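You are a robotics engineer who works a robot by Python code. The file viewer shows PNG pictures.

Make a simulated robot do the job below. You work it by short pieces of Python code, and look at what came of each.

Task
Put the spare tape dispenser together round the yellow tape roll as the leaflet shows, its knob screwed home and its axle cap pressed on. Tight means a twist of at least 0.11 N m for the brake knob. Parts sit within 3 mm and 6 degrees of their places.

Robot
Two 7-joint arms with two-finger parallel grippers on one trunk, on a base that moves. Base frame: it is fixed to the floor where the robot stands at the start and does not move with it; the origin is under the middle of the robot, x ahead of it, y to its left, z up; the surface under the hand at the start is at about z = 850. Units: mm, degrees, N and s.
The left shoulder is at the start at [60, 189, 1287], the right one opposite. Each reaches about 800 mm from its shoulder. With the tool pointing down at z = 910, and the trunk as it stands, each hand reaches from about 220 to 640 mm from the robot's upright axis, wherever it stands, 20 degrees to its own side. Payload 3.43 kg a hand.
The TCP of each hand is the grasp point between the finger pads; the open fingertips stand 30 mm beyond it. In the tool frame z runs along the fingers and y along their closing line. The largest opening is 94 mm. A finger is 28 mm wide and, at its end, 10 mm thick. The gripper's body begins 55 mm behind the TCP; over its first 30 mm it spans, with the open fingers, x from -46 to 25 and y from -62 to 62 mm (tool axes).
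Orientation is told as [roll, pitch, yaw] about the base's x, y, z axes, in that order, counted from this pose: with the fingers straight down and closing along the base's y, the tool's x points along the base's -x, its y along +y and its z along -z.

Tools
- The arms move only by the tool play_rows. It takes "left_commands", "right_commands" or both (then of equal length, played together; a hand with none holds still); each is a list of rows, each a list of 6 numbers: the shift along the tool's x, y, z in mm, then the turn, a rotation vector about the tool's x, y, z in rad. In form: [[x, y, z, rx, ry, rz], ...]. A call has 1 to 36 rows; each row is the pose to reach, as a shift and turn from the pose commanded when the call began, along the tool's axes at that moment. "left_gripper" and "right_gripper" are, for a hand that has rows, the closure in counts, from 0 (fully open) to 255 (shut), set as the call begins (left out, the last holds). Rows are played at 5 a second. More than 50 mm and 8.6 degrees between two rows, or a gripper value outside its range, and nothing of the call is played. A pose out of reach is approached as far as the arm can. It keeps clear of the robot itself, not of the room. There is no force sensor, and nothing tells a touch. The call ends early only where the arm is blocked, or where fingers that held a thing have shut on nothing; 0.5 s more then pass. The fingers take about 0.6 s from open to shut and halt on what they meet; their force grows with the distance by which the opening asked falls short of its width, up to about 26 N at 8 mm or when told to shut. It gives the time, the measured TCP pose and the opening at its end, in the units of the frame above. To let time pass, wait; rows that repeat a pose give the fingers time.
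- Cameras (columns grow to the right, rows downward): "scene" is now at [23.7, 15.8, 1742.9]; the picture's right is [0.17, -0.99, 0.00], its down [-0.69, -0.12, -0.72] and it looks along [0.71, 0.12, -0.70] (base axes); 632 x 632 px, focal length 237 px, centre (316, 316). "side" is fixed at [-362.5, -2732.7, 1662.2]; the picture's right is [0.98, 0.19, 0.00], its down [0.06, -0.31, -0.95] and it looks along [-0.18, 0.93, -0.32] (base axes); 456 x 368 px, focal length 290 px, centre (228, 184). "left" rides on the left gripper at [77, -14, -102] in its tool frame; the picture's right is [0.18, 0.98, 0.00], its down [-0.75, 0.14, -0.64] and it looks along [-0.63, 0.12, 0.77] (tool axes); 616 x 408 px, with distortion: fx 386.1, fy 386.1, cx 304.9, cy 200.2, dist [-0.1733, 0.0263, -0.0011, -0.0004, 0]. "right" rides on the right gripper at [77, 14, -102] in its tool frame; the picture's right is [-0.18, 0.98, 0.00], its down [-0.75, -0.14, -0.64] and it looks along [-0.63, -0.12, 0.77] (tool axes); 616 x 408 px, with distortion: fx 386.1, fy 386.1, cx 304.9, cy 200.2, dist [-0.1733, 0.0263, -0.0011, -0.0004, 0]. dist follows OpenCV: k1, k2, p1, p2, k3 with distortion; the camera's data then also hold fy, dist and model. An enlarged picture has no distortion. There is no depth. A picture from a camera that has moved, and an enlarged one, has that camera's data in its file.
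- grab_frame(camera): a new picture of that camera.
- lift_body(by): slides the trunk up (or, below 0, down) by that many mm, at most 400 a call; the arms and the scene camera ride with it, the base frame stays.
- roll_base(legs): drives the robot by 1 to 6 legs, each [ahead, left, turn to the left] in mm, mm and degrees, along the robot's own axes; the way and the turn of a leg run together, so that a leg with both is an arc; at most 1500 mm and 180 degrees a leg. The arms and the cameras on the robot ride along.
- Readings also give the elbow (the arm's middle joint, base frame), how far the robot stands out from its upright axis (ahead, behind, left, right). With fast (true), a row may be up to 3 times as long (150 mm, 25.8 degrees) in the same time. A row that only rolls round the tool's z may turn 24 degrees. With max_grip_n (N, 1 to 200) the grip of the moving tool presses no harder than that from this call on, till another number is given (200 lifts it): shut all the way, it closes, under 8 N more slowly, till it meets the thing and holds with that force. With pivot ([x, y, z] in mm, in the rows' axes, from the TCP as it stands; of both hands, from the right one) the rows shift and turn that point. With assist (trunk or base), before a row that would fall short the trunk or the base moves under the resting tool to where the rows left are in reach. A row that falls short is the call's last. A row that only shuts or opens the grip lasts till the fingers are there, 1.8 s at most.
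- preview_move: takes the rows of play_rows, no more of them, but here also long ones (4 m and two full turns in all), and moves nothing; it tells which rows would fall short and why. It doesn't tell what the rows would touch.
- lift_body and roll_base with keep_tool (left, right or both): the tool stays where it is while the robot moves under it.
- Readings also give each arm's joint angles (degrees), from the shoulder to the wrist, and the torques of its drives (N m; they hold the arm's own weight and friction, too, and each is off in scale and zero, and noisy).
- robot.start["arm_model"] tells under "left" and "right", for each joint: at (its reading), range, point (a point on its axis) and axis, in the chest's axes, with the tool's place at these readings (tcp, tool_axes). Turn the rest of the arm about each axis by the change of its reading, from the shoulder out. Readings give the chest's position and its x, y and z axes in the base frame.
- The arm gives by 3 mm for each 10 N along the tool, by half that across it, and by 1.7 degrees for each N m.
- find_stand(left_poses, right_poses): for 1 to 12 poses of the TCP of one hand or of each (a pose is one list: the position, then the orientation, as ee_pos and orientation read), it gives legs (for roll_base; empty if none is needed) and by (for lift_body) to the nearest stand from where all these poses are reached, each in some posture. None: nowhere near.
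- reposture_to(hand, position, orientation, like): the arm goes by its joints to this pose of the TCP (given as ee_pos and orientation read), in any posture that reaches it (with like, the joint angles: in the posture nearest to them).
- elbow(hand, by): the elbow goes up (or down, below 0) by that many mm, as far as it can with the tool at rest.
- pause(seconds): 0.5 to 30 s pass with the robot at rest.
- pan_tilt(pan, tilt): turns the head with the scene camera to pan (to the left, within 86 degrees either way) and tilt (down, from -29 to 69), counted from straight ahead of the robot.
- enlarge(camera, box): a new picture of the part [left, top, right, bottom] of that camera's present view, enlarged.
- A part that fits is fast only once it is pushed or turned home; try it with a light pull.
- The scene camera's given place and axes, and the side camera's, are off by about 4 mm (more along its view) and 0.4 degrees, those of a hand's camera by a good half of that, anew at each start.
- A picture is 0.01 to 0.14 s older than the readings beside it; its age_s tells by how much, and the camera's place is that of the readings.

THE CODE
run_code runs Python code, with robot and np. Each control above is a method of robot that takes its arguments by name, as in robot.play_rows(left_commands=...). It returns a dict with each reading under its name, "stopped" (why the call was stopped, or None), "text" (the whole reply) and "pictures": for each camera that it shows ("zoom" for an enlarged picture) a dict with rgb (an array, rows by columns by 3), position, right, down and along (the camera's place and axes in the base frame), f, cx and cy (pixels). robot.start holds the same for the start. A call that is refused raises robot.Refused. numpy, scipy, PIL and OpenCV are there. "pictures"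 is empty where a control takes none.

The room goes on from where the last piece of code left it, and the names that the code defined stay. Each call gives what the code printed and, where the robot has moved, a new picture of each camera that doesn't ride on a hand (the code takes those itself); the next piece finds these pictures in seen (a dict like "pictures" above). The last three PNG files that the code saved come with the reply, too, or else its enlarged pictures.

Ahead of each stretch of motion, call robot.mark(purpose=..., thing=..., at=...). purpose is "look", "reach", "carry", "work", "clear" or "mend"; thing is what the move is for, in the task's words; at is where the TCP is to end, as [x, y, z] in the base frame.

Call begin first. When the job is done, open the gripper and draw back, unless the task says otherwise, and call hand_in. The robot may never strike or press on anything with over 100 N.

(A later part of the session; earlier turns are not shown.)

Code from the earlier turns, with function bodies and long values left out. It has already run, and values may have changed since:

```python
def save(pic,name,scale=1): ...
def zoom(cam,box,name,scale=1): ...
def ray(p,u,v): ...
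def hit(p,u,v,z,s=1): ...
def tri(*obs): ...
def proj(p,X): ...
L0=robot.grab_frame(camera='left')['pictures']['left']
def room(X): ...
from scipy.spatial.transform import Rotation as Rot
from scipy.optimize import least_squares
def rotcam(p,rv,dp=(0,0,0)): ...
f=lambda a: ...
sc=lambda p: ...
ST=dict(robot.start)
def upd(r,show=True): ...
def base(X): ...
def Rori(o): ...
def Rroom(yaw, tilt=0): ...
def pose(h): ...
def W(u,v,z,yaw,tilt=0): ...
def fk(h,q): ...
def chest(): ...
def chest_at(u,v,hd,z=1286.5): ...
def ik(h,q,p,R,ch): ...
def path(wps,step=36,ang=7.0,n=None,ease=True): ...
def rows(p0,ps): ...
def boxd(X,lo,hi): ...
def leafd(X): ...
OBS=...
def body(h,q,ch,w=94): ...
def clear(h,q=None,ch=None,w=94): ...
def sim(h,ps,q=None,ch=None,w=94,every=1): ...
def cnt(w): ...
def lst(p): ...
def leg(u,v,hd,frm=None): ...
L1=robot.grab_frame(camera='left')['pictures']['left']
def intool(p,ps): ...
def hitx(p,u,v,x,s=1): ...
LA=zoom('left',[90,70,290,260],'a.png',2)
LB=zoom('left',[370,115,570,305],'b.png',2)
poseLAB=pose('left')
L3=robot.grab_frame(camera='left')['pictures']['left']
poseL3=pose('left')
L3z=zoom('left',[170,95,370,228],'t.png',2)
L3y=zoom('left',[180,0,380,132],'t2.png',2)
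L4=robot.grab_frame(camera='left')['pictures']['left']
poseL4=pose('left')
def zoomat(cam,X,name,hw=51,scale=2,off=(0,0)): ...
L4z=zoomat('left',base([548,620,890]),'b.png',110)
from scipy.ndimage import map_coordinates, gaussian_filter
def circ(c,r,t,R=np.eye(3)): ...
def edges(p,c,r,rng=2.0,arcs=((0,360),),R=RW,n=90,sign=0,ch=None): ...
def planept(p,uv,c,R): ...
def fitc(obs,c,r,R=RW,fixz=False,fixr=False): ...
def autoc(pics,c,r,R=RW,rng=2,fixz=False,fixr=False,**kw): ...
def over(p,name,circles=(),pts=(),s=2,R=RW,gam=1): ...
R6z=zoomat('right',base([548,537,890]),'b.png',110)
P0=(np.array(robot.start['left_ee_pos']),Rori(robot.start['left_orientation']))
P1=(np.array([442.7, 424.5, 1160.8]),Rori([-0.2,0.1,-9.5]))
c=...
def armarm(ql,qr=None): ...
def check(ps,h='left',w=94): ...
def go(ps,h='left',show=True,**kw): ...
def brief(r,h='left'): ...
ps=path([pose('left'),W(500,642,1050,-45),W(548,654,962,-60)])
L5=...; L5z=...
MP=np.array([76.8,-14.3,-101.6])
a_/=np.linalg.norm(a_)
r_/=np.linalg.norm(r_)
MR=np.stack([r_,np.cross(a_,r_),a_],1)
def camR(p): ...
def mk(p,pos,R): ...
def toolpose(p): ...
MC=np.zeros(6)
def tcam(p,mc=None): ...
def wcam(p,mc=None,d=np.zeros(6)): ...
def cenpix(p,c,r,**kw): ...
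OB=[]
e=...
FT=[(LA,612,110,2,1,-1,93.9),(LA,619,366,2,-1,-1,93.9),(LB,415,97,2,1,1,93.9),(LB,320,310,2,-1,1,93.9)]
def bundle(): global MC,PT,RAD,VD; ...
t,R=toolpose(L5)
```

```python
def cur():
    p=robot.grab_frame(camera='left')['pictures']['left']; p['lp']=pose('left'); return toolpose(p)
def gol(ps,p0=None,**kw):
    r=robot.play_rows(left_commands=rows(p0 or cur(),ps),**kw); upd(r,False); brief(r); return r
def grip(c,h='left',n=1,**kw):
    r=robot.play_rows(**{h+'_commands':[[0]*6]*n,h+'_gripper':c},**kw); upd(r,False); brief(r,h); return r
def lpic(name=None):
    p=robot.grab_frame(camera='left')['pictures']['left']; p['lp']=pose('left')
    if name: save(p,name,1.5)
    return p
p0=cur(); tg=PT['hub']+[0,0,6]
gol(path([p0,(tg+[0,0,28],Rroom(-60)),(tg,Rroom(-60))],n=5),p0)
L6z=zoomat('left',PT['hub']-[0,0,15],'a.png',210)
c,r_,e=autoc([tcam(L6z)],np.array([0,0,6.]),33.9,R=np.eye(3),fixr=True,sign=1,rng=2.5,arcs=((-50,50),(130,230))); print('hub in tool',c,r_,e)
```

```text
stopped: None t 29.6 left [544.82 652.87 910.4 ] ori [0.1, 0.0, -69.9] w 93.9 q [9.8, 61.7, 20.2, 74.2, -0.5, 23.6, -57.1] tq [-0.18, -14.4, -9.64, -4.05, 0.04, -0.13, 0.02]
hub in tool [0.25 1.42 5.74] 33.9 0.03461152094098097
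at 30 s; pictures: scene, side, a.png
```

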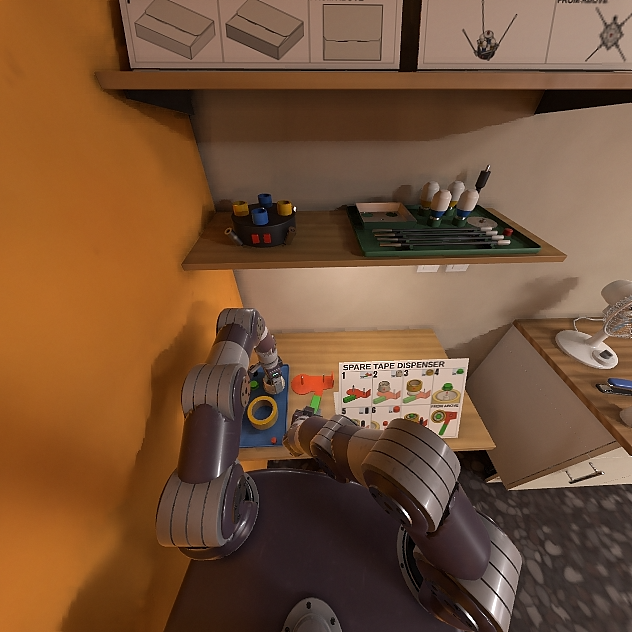

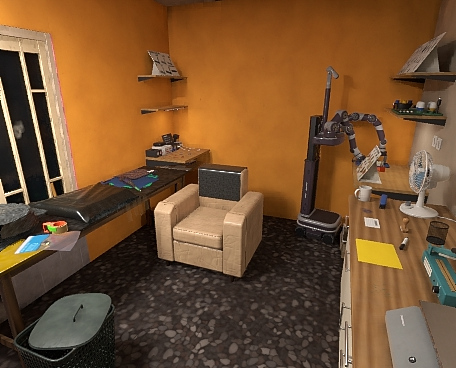

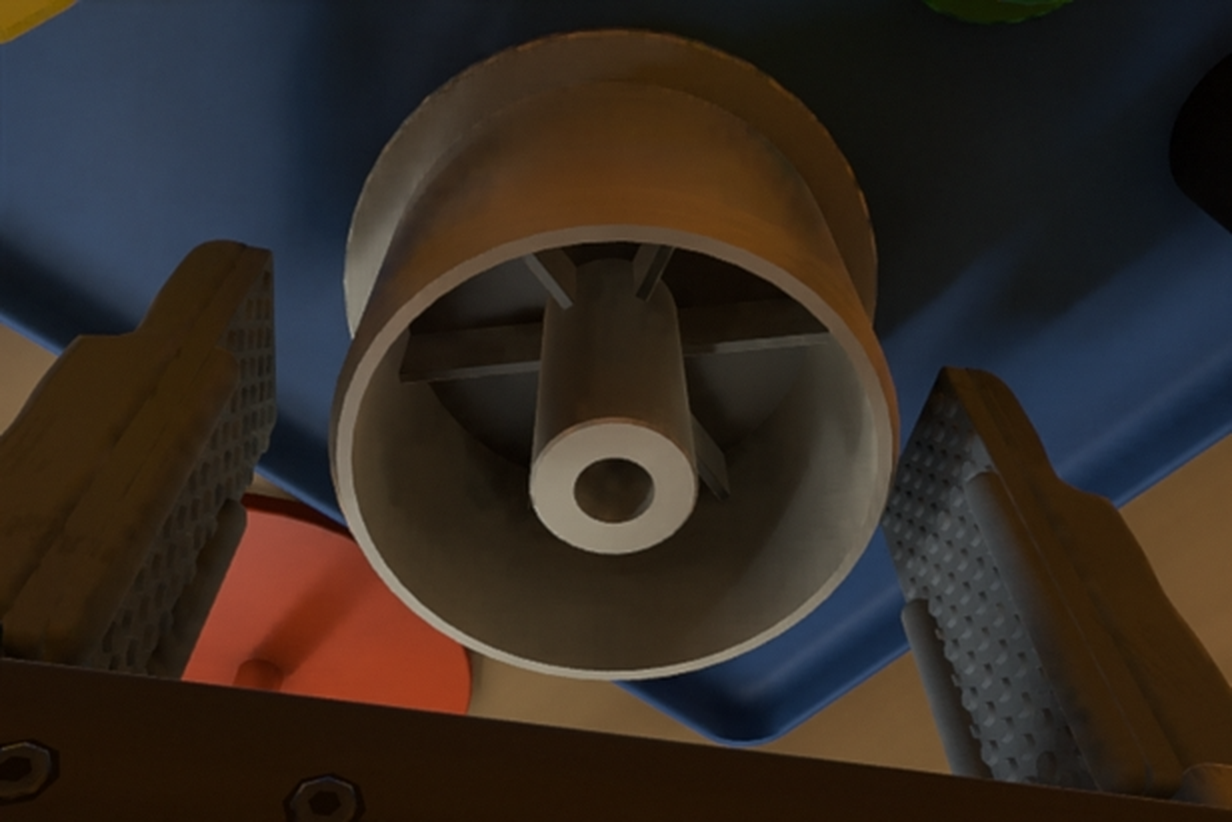

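```python
I3=np.eye(3)
uv=proj(tcam(L6z),c)[0]; OB.append((6,L6z,'hub',uv,0.5,33.9/np.linalg.norm(c-tcam(L6z)['position'])))
print('flange before',autoc([tcam(L6z)],np.array([0.25,1.42,55.]),44,R=I3,fixz=True,rng=2.5,arcs=((-75,75),)))
grip(255,n=3)
L7z=zoomat('left',PT['hub']-[0,0,15],'a.png',210)
print('hub in tool',autoc([tcam(L7z)],np.array([0,0,6.]),33.9,R=I3,fixr=True,sign=1,rng=2.5,arcs=((-50,50),(130,230))))
print('flange after',autoc([tcam(L7z)],np.array([0,0,55.]),44,R=I3,fixz=True,rng=2.5,arcs=((-50,50),)))
p0=cur(); a=room(p0[0])
ps=path([p0,W(a[0],a[1],945,-61),W(545,625,990,-70),W(544,560,992,-83),W(544,536.5,979,-85)],step=30)
if 68<ST['left_gripper_width']<80 and check(ps,w=76):
    robot.mark(purpose='carry',thing='hub',at=lst(base([544,536.5,913])))
    gol(ps,p0)
    L8z=zoomat('left',cur()[0]-[0,0,40],'a.png',230)
    R8z=zoomat('right',base([544,537,900]),'b.png',130)
    S8z=zoomat('scene',base([544,537,910]),'c.png',30,1.5)
```

```text
flange before (array([-0.14,  1.3 , 55.  ]), np.float64(44.10630147281015), 0.05252634605491835)
stopped: None t 30.7 left [545.   653.01 910.  ] ori [0.0, -0.1, -69.7] w 73.6 q [9.9, 61.9, 20.1, 74.0, -0.2, 23.9, -57.4] tq [-0.35, -15.21, -9.98, -4.0, 0.04, 0.03, -0.03]
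hub in tool (array([ 0.22, -0.14,  5.39]), 33.9, 0.040221389764646176)
flange after (array([ 0.11, -0.05, 55.  ]), np.float64(43.91627621001975), 0.07482642783232762)
check 8 rows {'table': (39, 'fing'), 'lwall': (55, 'cam'), 'shelf': (81, 'fore'), 'leaf': (70, 'body')} arm (79, 'fing', 'body') q [ -5.  55.  17.  76.  -0.  32. -68.] e 0.1 every row is in reach
stopped: None t 32.8 left [542.43 536.89 978.5 ] ori [0.2, 0.2, -94.6] w 73.6 q [-4.8, 53.6, 18.1, 76.8, -0.6, 31.3, -67.2] tq [-0.61, -15.18, -10.16, -4.4, 0.07, -0.1, -0.04]
at 33 s; pictures: scene, side, a.png, b.png, c.png
```

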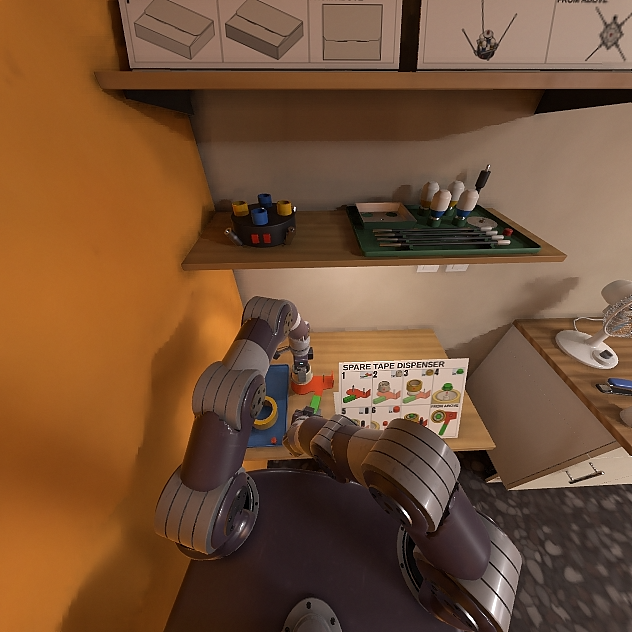

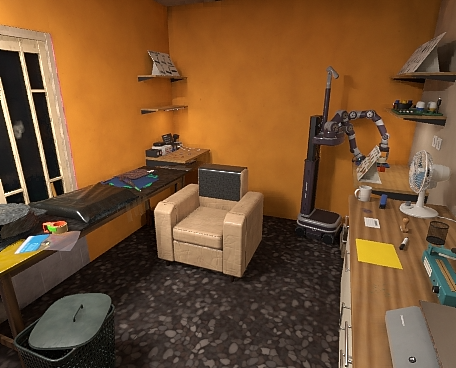

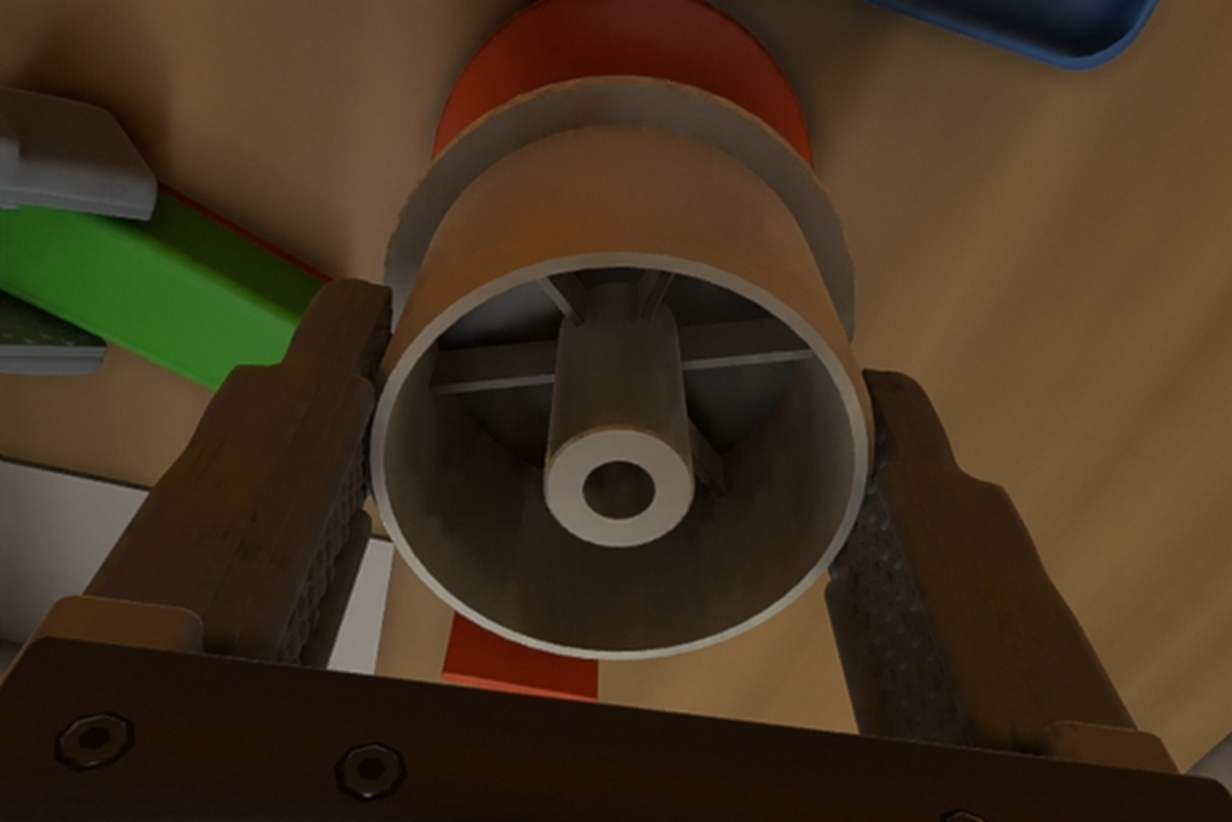

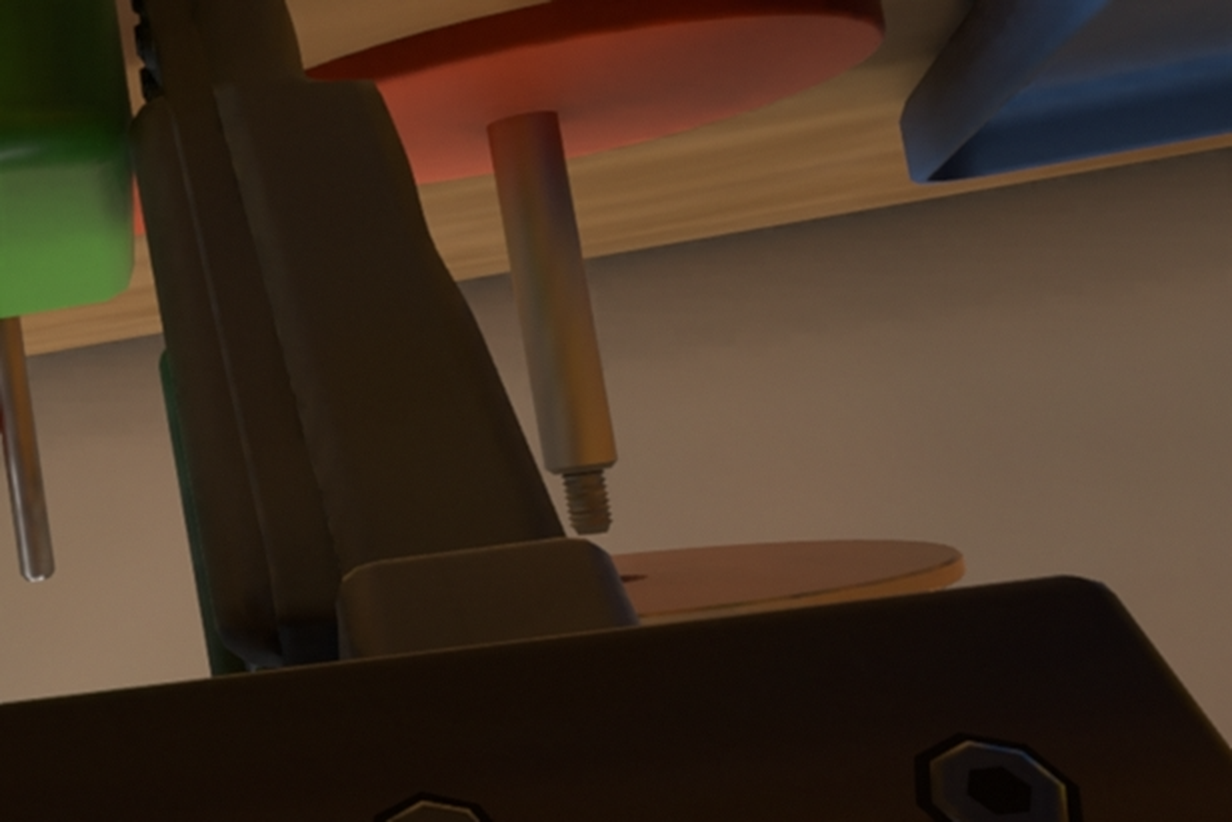

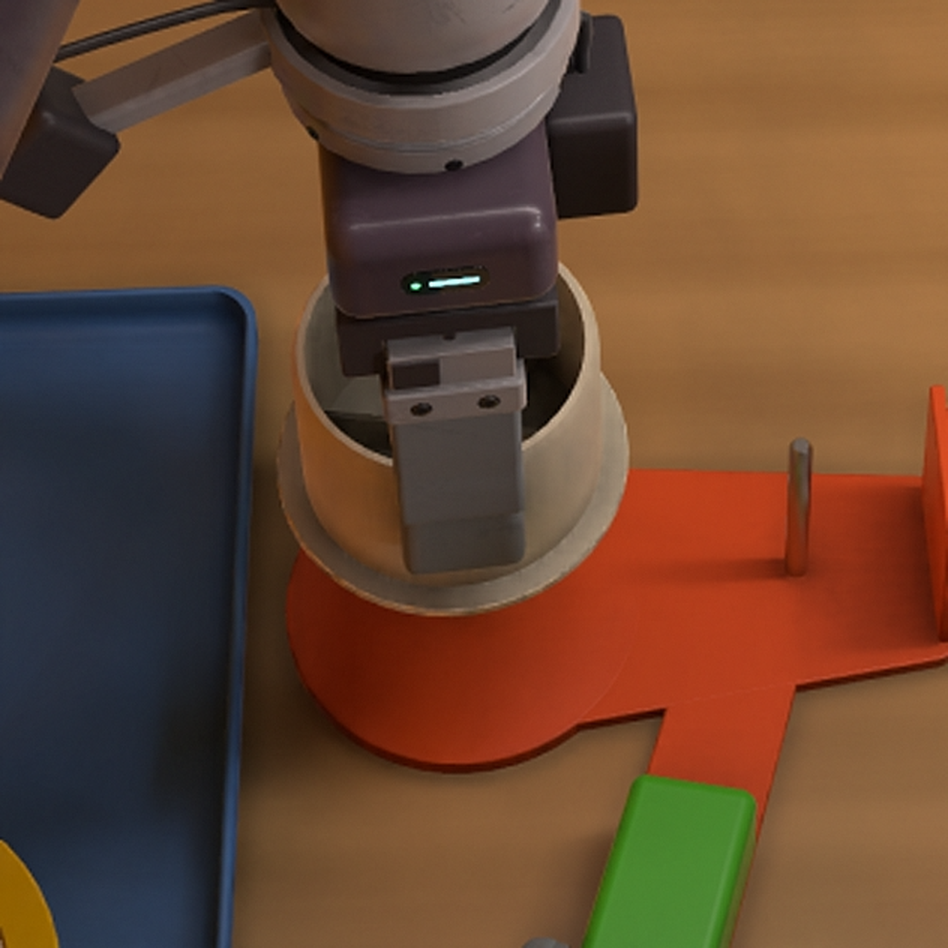

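```python
T=tcam(L8z); t,R=toolpose(L8z)
ht=autoc([T],np.array([0,0,6.]),33.9,R=I3,fixr=True,sign=1,rng=2.5,arcs=((-50,50),(130,230))); hf=autoc([T],np.array([0,0,55.]),44,R=I3,fixz=True,rng=2,arcs=((-75,75),)); print(ht,hf)
for zd_ in(853,855):
    d=autoc([wcam(L8z)],base([544,536.5,zd_]),47.6,fixz=True,rng=3,arcs=((30,75),(120,160)),sign=-1,ch=[1,-1.5,0]); print('disc',room(d[0]),d[1:])
print('hub bottom world',room(t+R@hf[0]),'top',room(t+R@ht[0]))
def lat(p,u,v,X,s=2):
    # signed horizontal distance of X to the left(+)/right(-) is negative of this; returns (offset of the ray to the left of X, ray height there)
    o,d=ray(p,u/s,v/s); h=d[:2]/np.linalg.norm(d[:2]); w=np.array(X)[:2]-o[:2]; k=(w@h)/np.linalg.norm(d[:2])
    return np.array([-(h[0]*w[1]-h[1]*w[0]),o[2]+k*d[2]])
SP=base([543.9,536.4,906])
def scanedges(p,X,zs,half,ch=(1,1,1),n=241):
    o=np.array(p['position']);h=X[:2]-o[:2];h/=np.linalg.norm(h);l=np.array([-h[1],h[0],0]);ds=np.linspace(*half,n);im=gaussian_filter(p['rgb'].astype(float),(.7,.7,0));out=[]
    for z_ in zs:
        g=0
        for dz in(-.5,0,.5):
            uv=proj(p,np.r_[X[:2],z_+dz]+np.outer(ds,l)); v=np.stack([map_coordinates(im[...,k],[uv[:,1]-.5,uv[:,0]-.5],order=2) for k in range(3)],1); g=g+np.gradient(v,axis=0)
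        out.append(ds[np.linalg.norm(g,axis=1).argmax()])
    return np.array(out)
zs_=[862,870,880,890,900,906]; e1=scanedges(R8z,SP,zs_,(4.5,9));e2=scanedges(R8z,SP,zs_,(-5,-1.5)); print(e1,e2,(e1+e2)/2)
print('flange',lat(R8z,963,563,SP),'bore',lat(R8z,648,577,SP),'stud top',lat(R8z,593,533,SP))
f1=autoc([S8z],hit(S8z,453,462,924,1.5),44,fixz=True,rng=3,arcs=((80,140),(220,280))); d1=autoc([S8z],hit(S8z,462,615,855,1.5),47.6,fixz=True,rng=3,arcs=((80,215),),sign=-1,ch=[1,-1,0]); print(room(f1[0]),f1[1:],room(d1[0]),d1[1:])
over(wcam(L8z),'a.png',[(d[0],d[1]),(t+R@hf[0],hf[1])],gam=.7)
```

```text
(array([ 0.22, -0.09,  5.43]), 33.9, 0.0328612400541779) (array([ 1.12, -0.27, 55.  ]), np.float64(43.14719142569885), 0.0796720672361495)
disc [543.72 537.02 853.  ] (np.float64(46.92304796744729), 0.06669861384185793)
disc [543.51 537.69 855.  ] (np.float64(46.51088644115716), 0.060605408941267314)
hub bottom world [542.36 538.13 923.85] top [542.42 537.02 973.42]
[7.22 7.26 7.18 7.37 7.42 7.41] [-2.94 -2.9  -2.58 -2.77 -2.78 -4.37] [2.14 2.18 2.3  2.3  2.32 1.52]
flange [ 47.35 928.12] bore [  8.71 926.7 ] stud top [  2.36 919.59]
[540.79 543.38 924.  ] (np.float64(43.855484367925754), 0.08830245316861607) [542.61 541.05 855.  ] (np.float64(49.06258327362321), 0.18738379796226212)
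at 33 s; pictures: a.png
```

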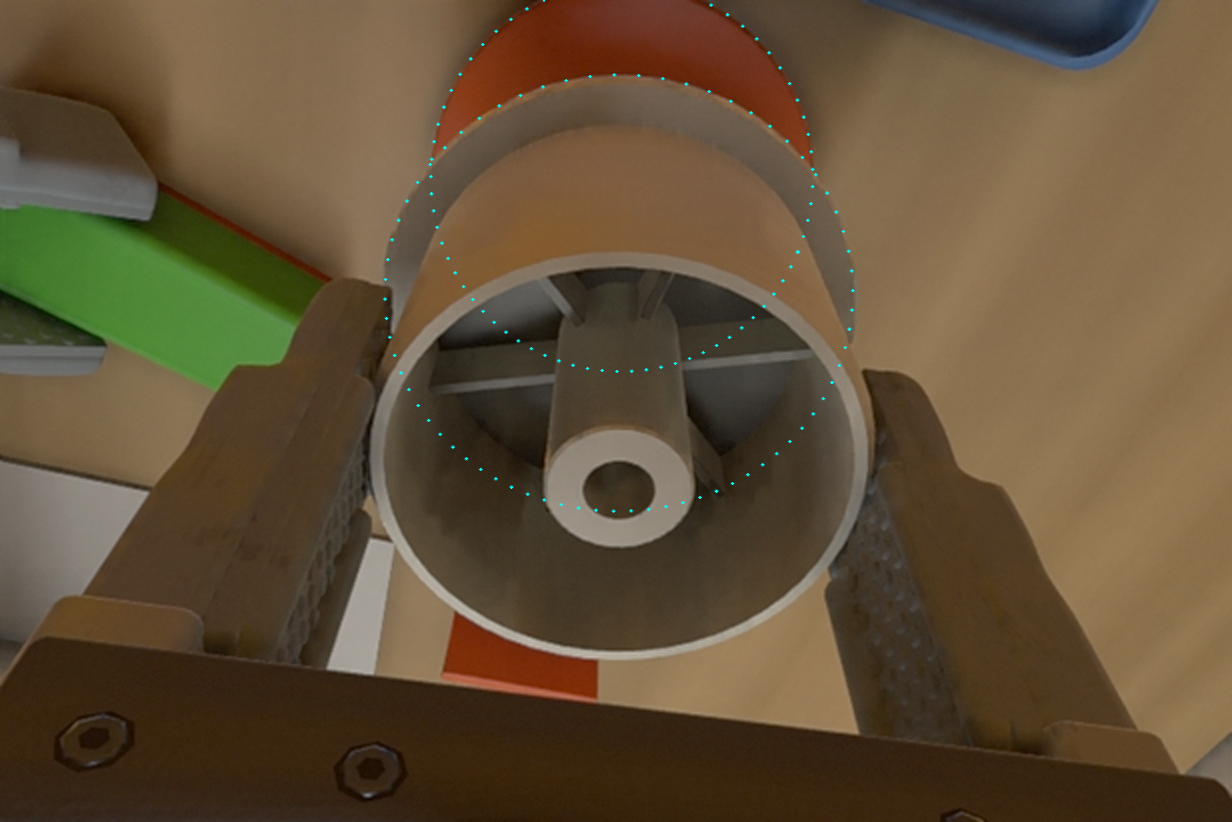

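```python
def rel(steps,rot=None,**kw):
    # steps: room-frame shifts from the commanded pose
    R=cur()[1]; rr=[]
    for i,s in enumerate(steps):
        rv=np.zeros(3) if rot is None else R.T@base(np.radians(rot))
        rr.append(list(map(float,np.r_[R.T@base(s),rv])))
    r=robot.play_rows(left_commands=rr,**kw); upd(r,False); brief(r); return r
def tilt(): return np.degrees(room(cur()[1][:,2])[:2])
print('tilt',tilt())
rel([[1.3,-1.1,-3],[1.3,-1.1,-8],[1.3,-1.1,-12]])
def hubcheck():
    global L8z,R8z
    L8z=zoomat('left',cur()[0]-[0,0,40],'a.png',230); R8z=zoomat('right',base([544,537,900]),'b.png',130)
    T=tcam(L8z); t,R=toolpose(L8z)
    ht=autoc([T],np.array([0,0,6.]),33.9,R=I3,fixr=True,sign=1,rng=2.5,arcs=((-50,50),(130,230))); print('in hand',ht[0],'tilt',tilt())
    d=autoc([wcam(L8z)],base([544,536.5,853]),47.2,fixz=True,rng=3,arcs=((30,75),(120,160)),sign=-1,ch=[1,-1.5,0]); print('disc',room(d[0]),d[1:],'hub bottom',room(t+R@[0.1,-0.1,56]))
    zb_=t[2]-978.8+928.1
    print('flange edge',scanedges(R8z,SP,[zb_],(43,52))*np.cos(np.arctan(48/268)),'spindle',(scanedges(R8z,SP,[890,900],(4.5,9))+scanedges(R8z,SP,[890,900],(-4,-1.5)))/2)
hubcheck()
```

```text
tilt [0.22 0.26]
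stopped: None t 33.8 left [544.53 535.21 967.3 ] ori [0.3, 0.2, -94.5] w 73.6 q [-5.0, 55.8, 18.0, 75.1, -0.7, 30.8, -66.9] tq [-0.54, -15.43, -10.41, -4.42, 0.03, -0.09, -0.02]
in hand [ 0.23 -0.08  5.41] tilt [0.22 0.22]
disc [543.37 536.35 853.  ] (np.float64(46.8647416570323), 0.029146453010771012) hub bottom [544.29 535.01 911.14]
flange edge [45.54] spindle [2.33 2.34]
at 34 s; pictures: scene, side, a.png, b.png
```

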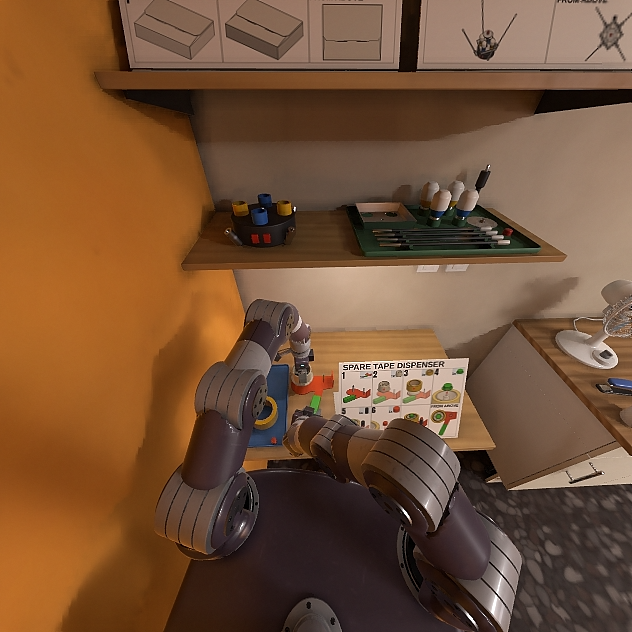

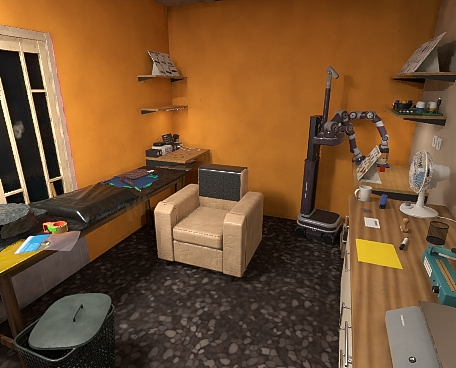

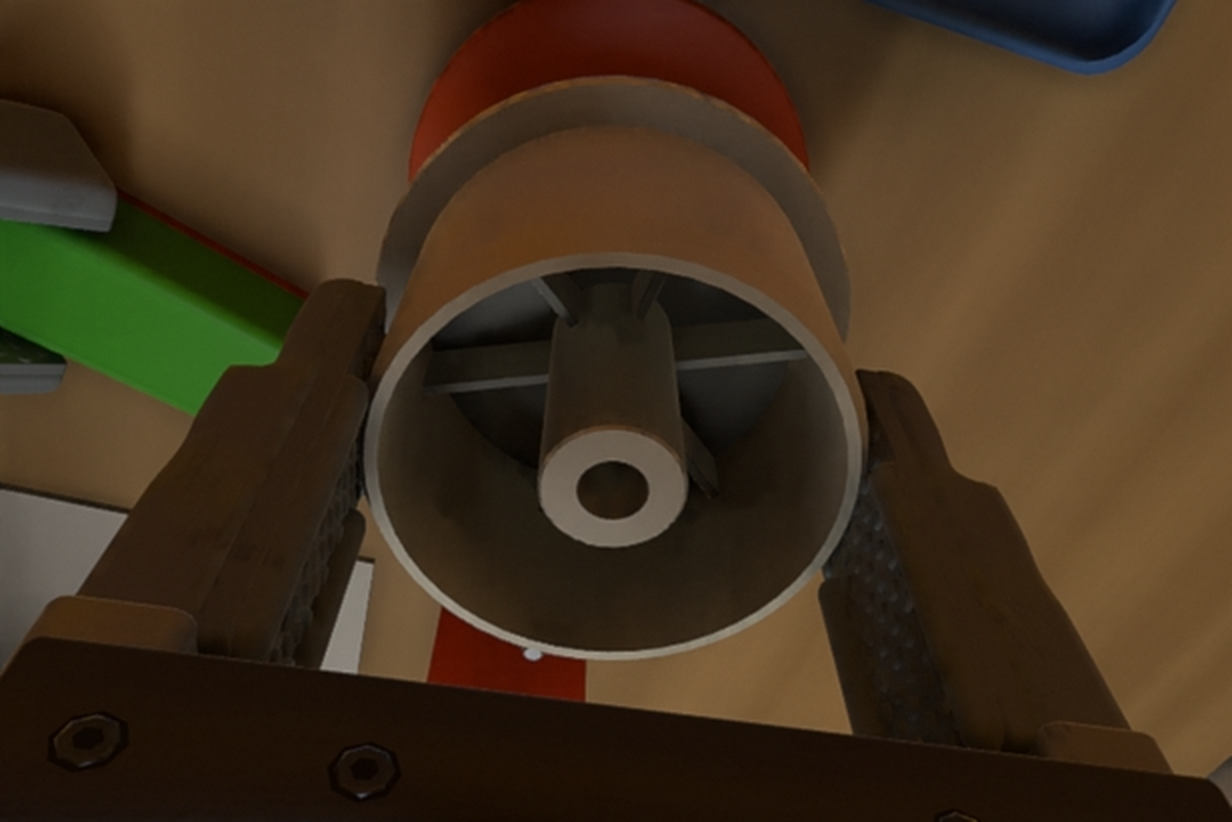

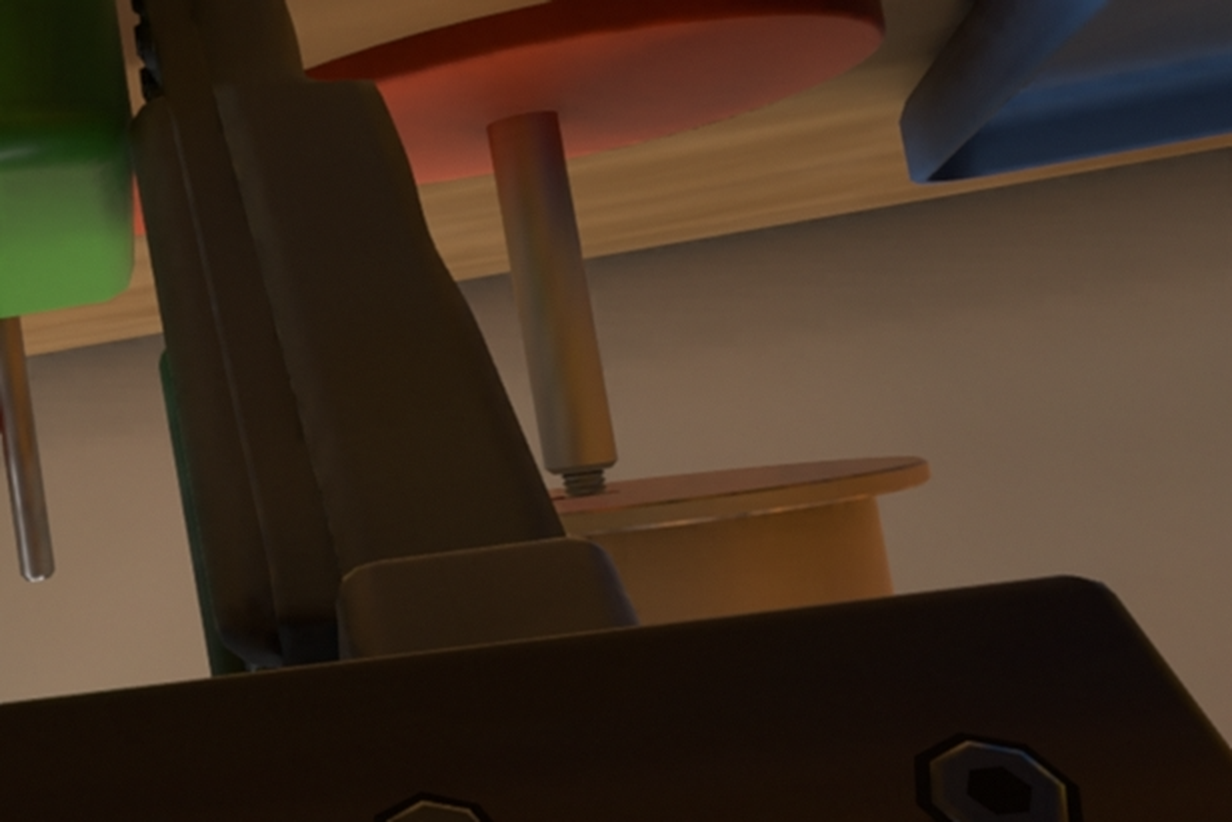

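```python
z0=cur()[0][2]
rel([[-0.6,0.5,-1.5],[-0.6,0.5,-4],[-0.6,0.5,-7],[-0.6,0.5,-10]])
hubcheck(); print('moved',z0-cur()[0][2])
```

```text
stopped: None t 35.0 left [543.18 536.   956.3 ] ori [0.2, 0.3, -94.5] w 73.6 q [-4.9, 57.2, 18.3, 74.2, -0.8, 30.1, -66.9] tq [-0.25, -16.12, -9.97, -4.16, 0.13, -0.19, 0.02]
in hand [ 0.23 -0.1   5.4 ] tilt [0.2  0.36]
disc [543.36 537.18 853.  ] (np.float64(46.9401353201382), 0.07369884065688836) hub bottom [543.66 537.09 900.58]
flange edge [47.68] spindle [3.06 3.05]
moved 10.568631403840982
at 35 s; pictures: scene, side, a.png, b.png
```

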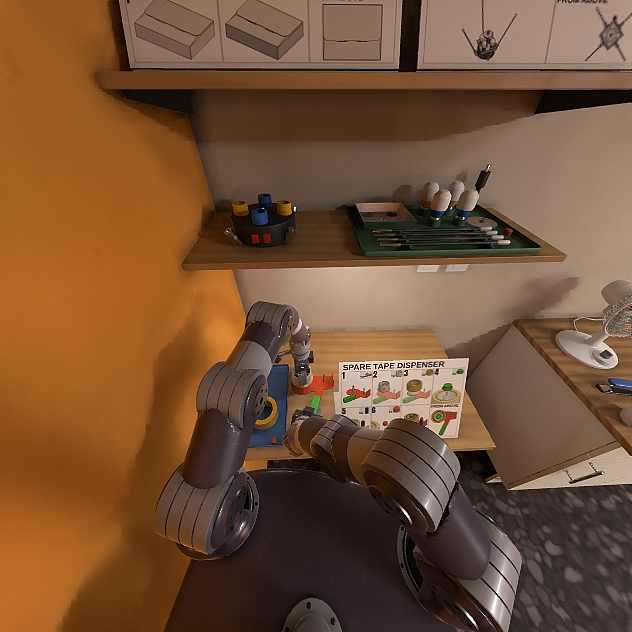

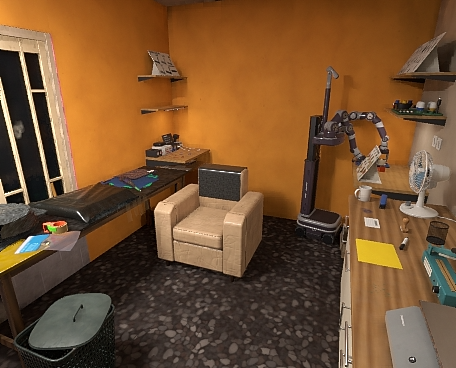

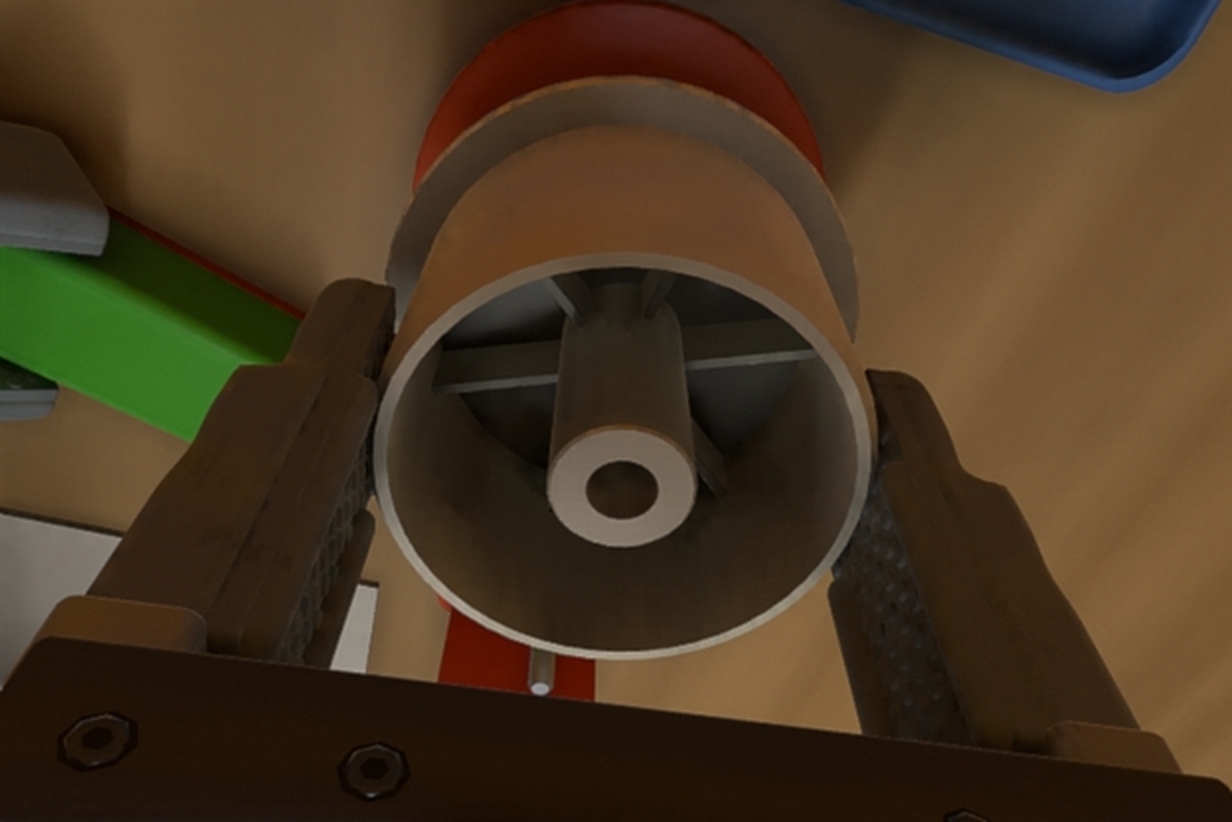

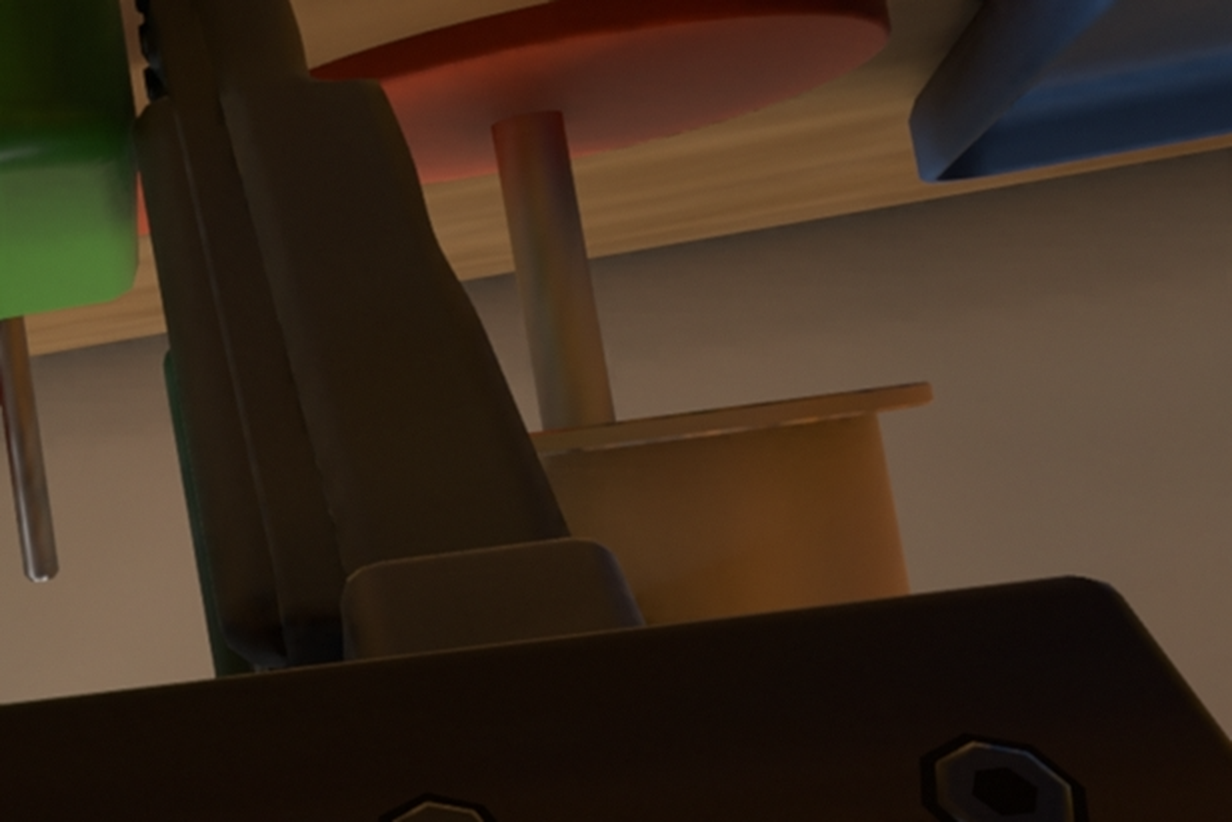

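```python
print(lat(R8z,930,383,SP))
rel([[-0.1,-0.3,-d] for d in(5,14,24,34,42,46,48.5)])
L9z=zoomat('left',cur()[0]-[0,0,20],'a.png',230); R9z=zoomat('right',base([544,537,890]),'b.png',140)
print(autoc([tcam(L9z)],np.array([0,0,6.]),33.9,R=I3,fixr=True,sign=1,rng=2.5,arcs=((-50,50),(130,230))), room(cur()[0]))
# the roll, from the pictures taken on the way
c3=wcam(L3y,None,VD[3])
for zz in(898,902,906):
    a=autoc([c3],hit(c3,636,415,zz,2),38,fixz=True,sign=1,rng=3); b=autoc([c3],a[0],53,fixz=True,sign=-1,rng=3,ch=[1,1,-1]); print(room(a[0]),a[1:],room(b[0]),b[1:])
a=autoc([c3],np.r_[a[0][:2],853],38,fixz=True,sign=1,rng=4,ch=[1,0,-1],arcs=((-80,80),)); print('bottom',room(a[0]),a[1:])
c1=wcam(L1,None,VD[1]);c4=wcam(L4,None,VD[4])
a=autoc([c1,c3,c4],b[0]-[0,0,4],38,sign=1,rng=3);print(room(a[0]),a[1:])
```

```text
[ 47.59 904.28]
stopped: None t 36.6 left [543.45 535.64 911.  ] ori [0.1, 0.1, -94.6] w 73.6 q [-4.8, 64.7, 18.4, 68.9, -0.4, 27.9, -67.4] tq [-1.17, -12.71, -8.32, -3.7, 0.28, -0.47, 0.04]
(array([ 0.27, -0.08,  5.37]), 33.9, 0.0446788953435906) [543.26 536.42 910.98]
[421.13 681.3  898.  ] (np.float64(38.41588940128026), 0.049339054555122885) [420.87 681.41 898.  ] (np.float64(53.517695425538925), 0.05563343580736202)
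[419.67 681.29 902.  ] (np.float64(37.995304802421984), 0.05420562713525001) [419.41 681.4  902.  ] (np.float64(52.93147185541736), 0.052289013008309126)
[418.2  681.28 906.  ] (np.float64(37.57264045239211), 0.04682071023777823) [417.95 681.39 906.  ] (np.float64(52.343324857425436), 0.04944556090923058)
bottom [420.48 681.53 853.  ] (np.float64(38.031561606630774), 0.07324068973992937)
[419.22 681.34 902.79] (np.float64(37.77457757037793), 0.17074677745296896)
at 37 s; pictures: scene, side, a.png, b.png
```

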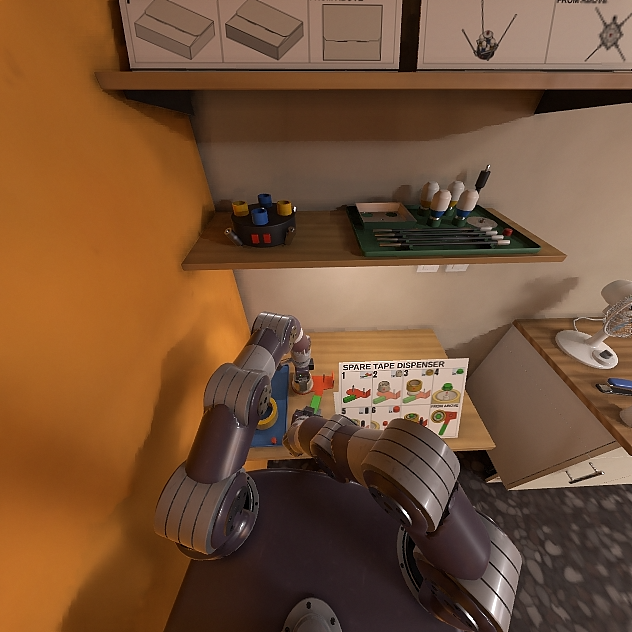

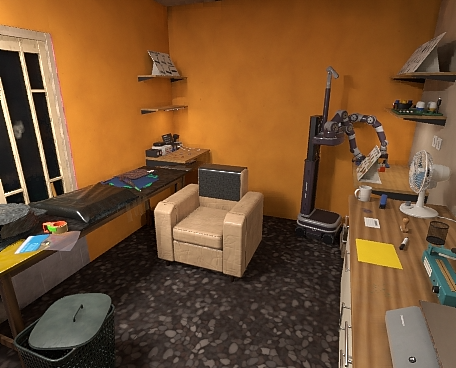

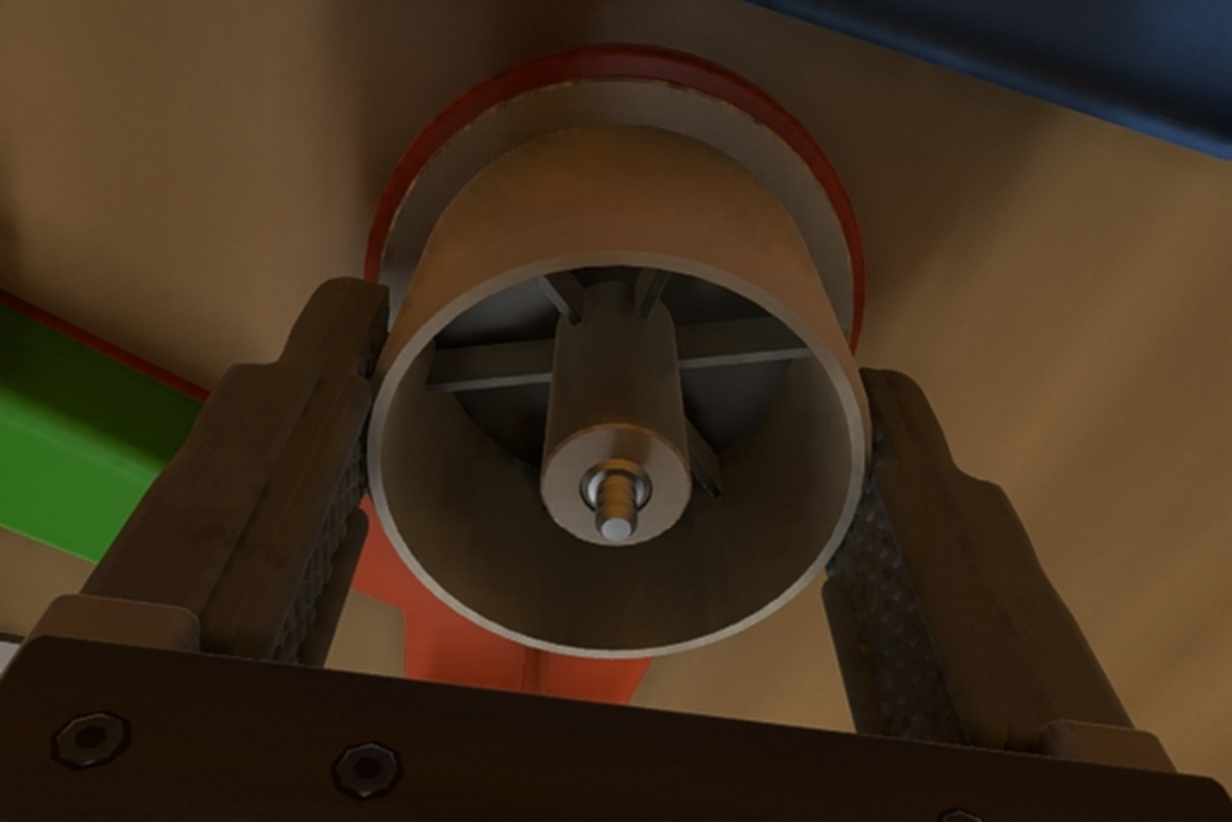

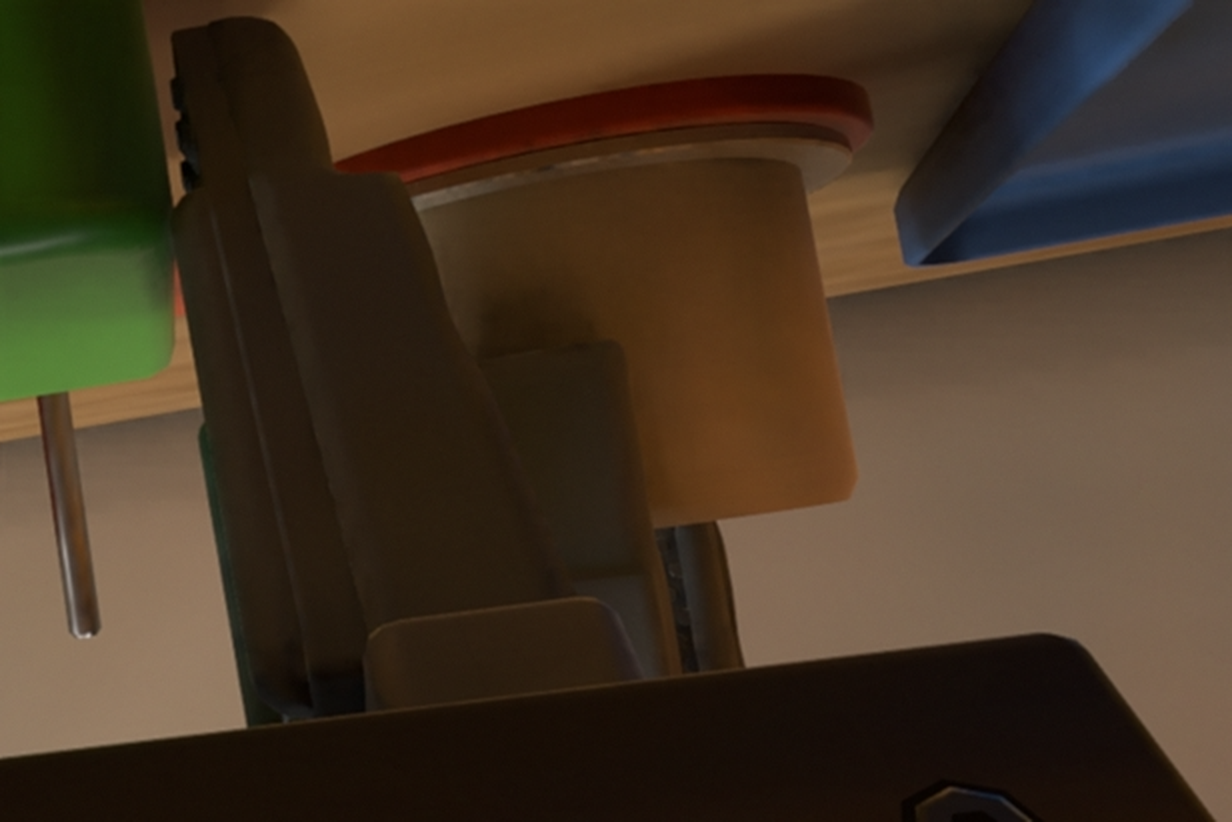

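```python
HUB=cur()[0]+cur()[1]@[0.27,-0.08,5.37]
ROLL=np.array([420,681.4,901.5]); yw=-70; yd=np.array([-np.sin(np.radians(yw)),np.cos(np.radians(yw))]); g=ROLL[:2]-44.3*yd
robot.mark(purpose='clear',thing='hub',at=lst(base([543,537,962])))
rel([[0,0,1],[0,0,3],[0,0,14],[0,0,36],[0,0,54]],left_gripper=cnt(90))
La=zoomat('left',HUB,'t.png',230)
p0=cur()
ps=path([p0,W(470,610,978,-78),W(g[0]+8,g[1]-3,962,yw),W(g[0],g[1],938,yw),W(g[0],g[1],913,yw)],step=34)
if check(ps,w=46):
    robot.mark(purpose='reach',thing='yellow tape roll',at=lst(ps[-1][0]))
    gol(ps,p0,left_gripper=cnt(46))
    Lb=lpic('a.png'); Lbz=zoomat('left',base(ROLL-[0,0,15]),'b.png',230)
    rt0=autoc([tcam(Lbz)],np.array([0,44.3,11.5]),38,R=I3,fixr=True,sign=1,rng=2.5,arcs=((-20,170),)); print(rt0)
```

```text
stopped: None t 38.1 left [544.15 535.66 962.1 ] ori [0.1, 0.0, -94.5] w 89.8 q [-4.8, 56.2, 18.5, 74.4, -0.2, 30.7, -67.5] tq [0.07, -14.66, -10.55, -4.66, 0.1, 0.04, -0.08]
check 10 rows {'lwall': (34, 'cam'), 'leaf': (74, 'body'), 'table': (32, 'fing')} arm (21, 'fing', 'body') q [ 11.  43.  40. 103.  -0.  -6. -69.] e 0.2 every row is in reach
stopped: None t 40.7 left [377.89 665.19 913.  ] ori [0.2, 0.3, -79.5] w 45.6 q [10.7, 41.9, 40.5, 103.2, 4.1, -5.7, -72.2] tq [-0.63, -11.26, -7.5, -1.08, 0.13, 0.02, -0.04]
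(array([ 0.89, 43.82, 11.36]), 38, 0.0615330190875234)
at 41 s; pictures: scene, side, t.png, a.png, b.png
```

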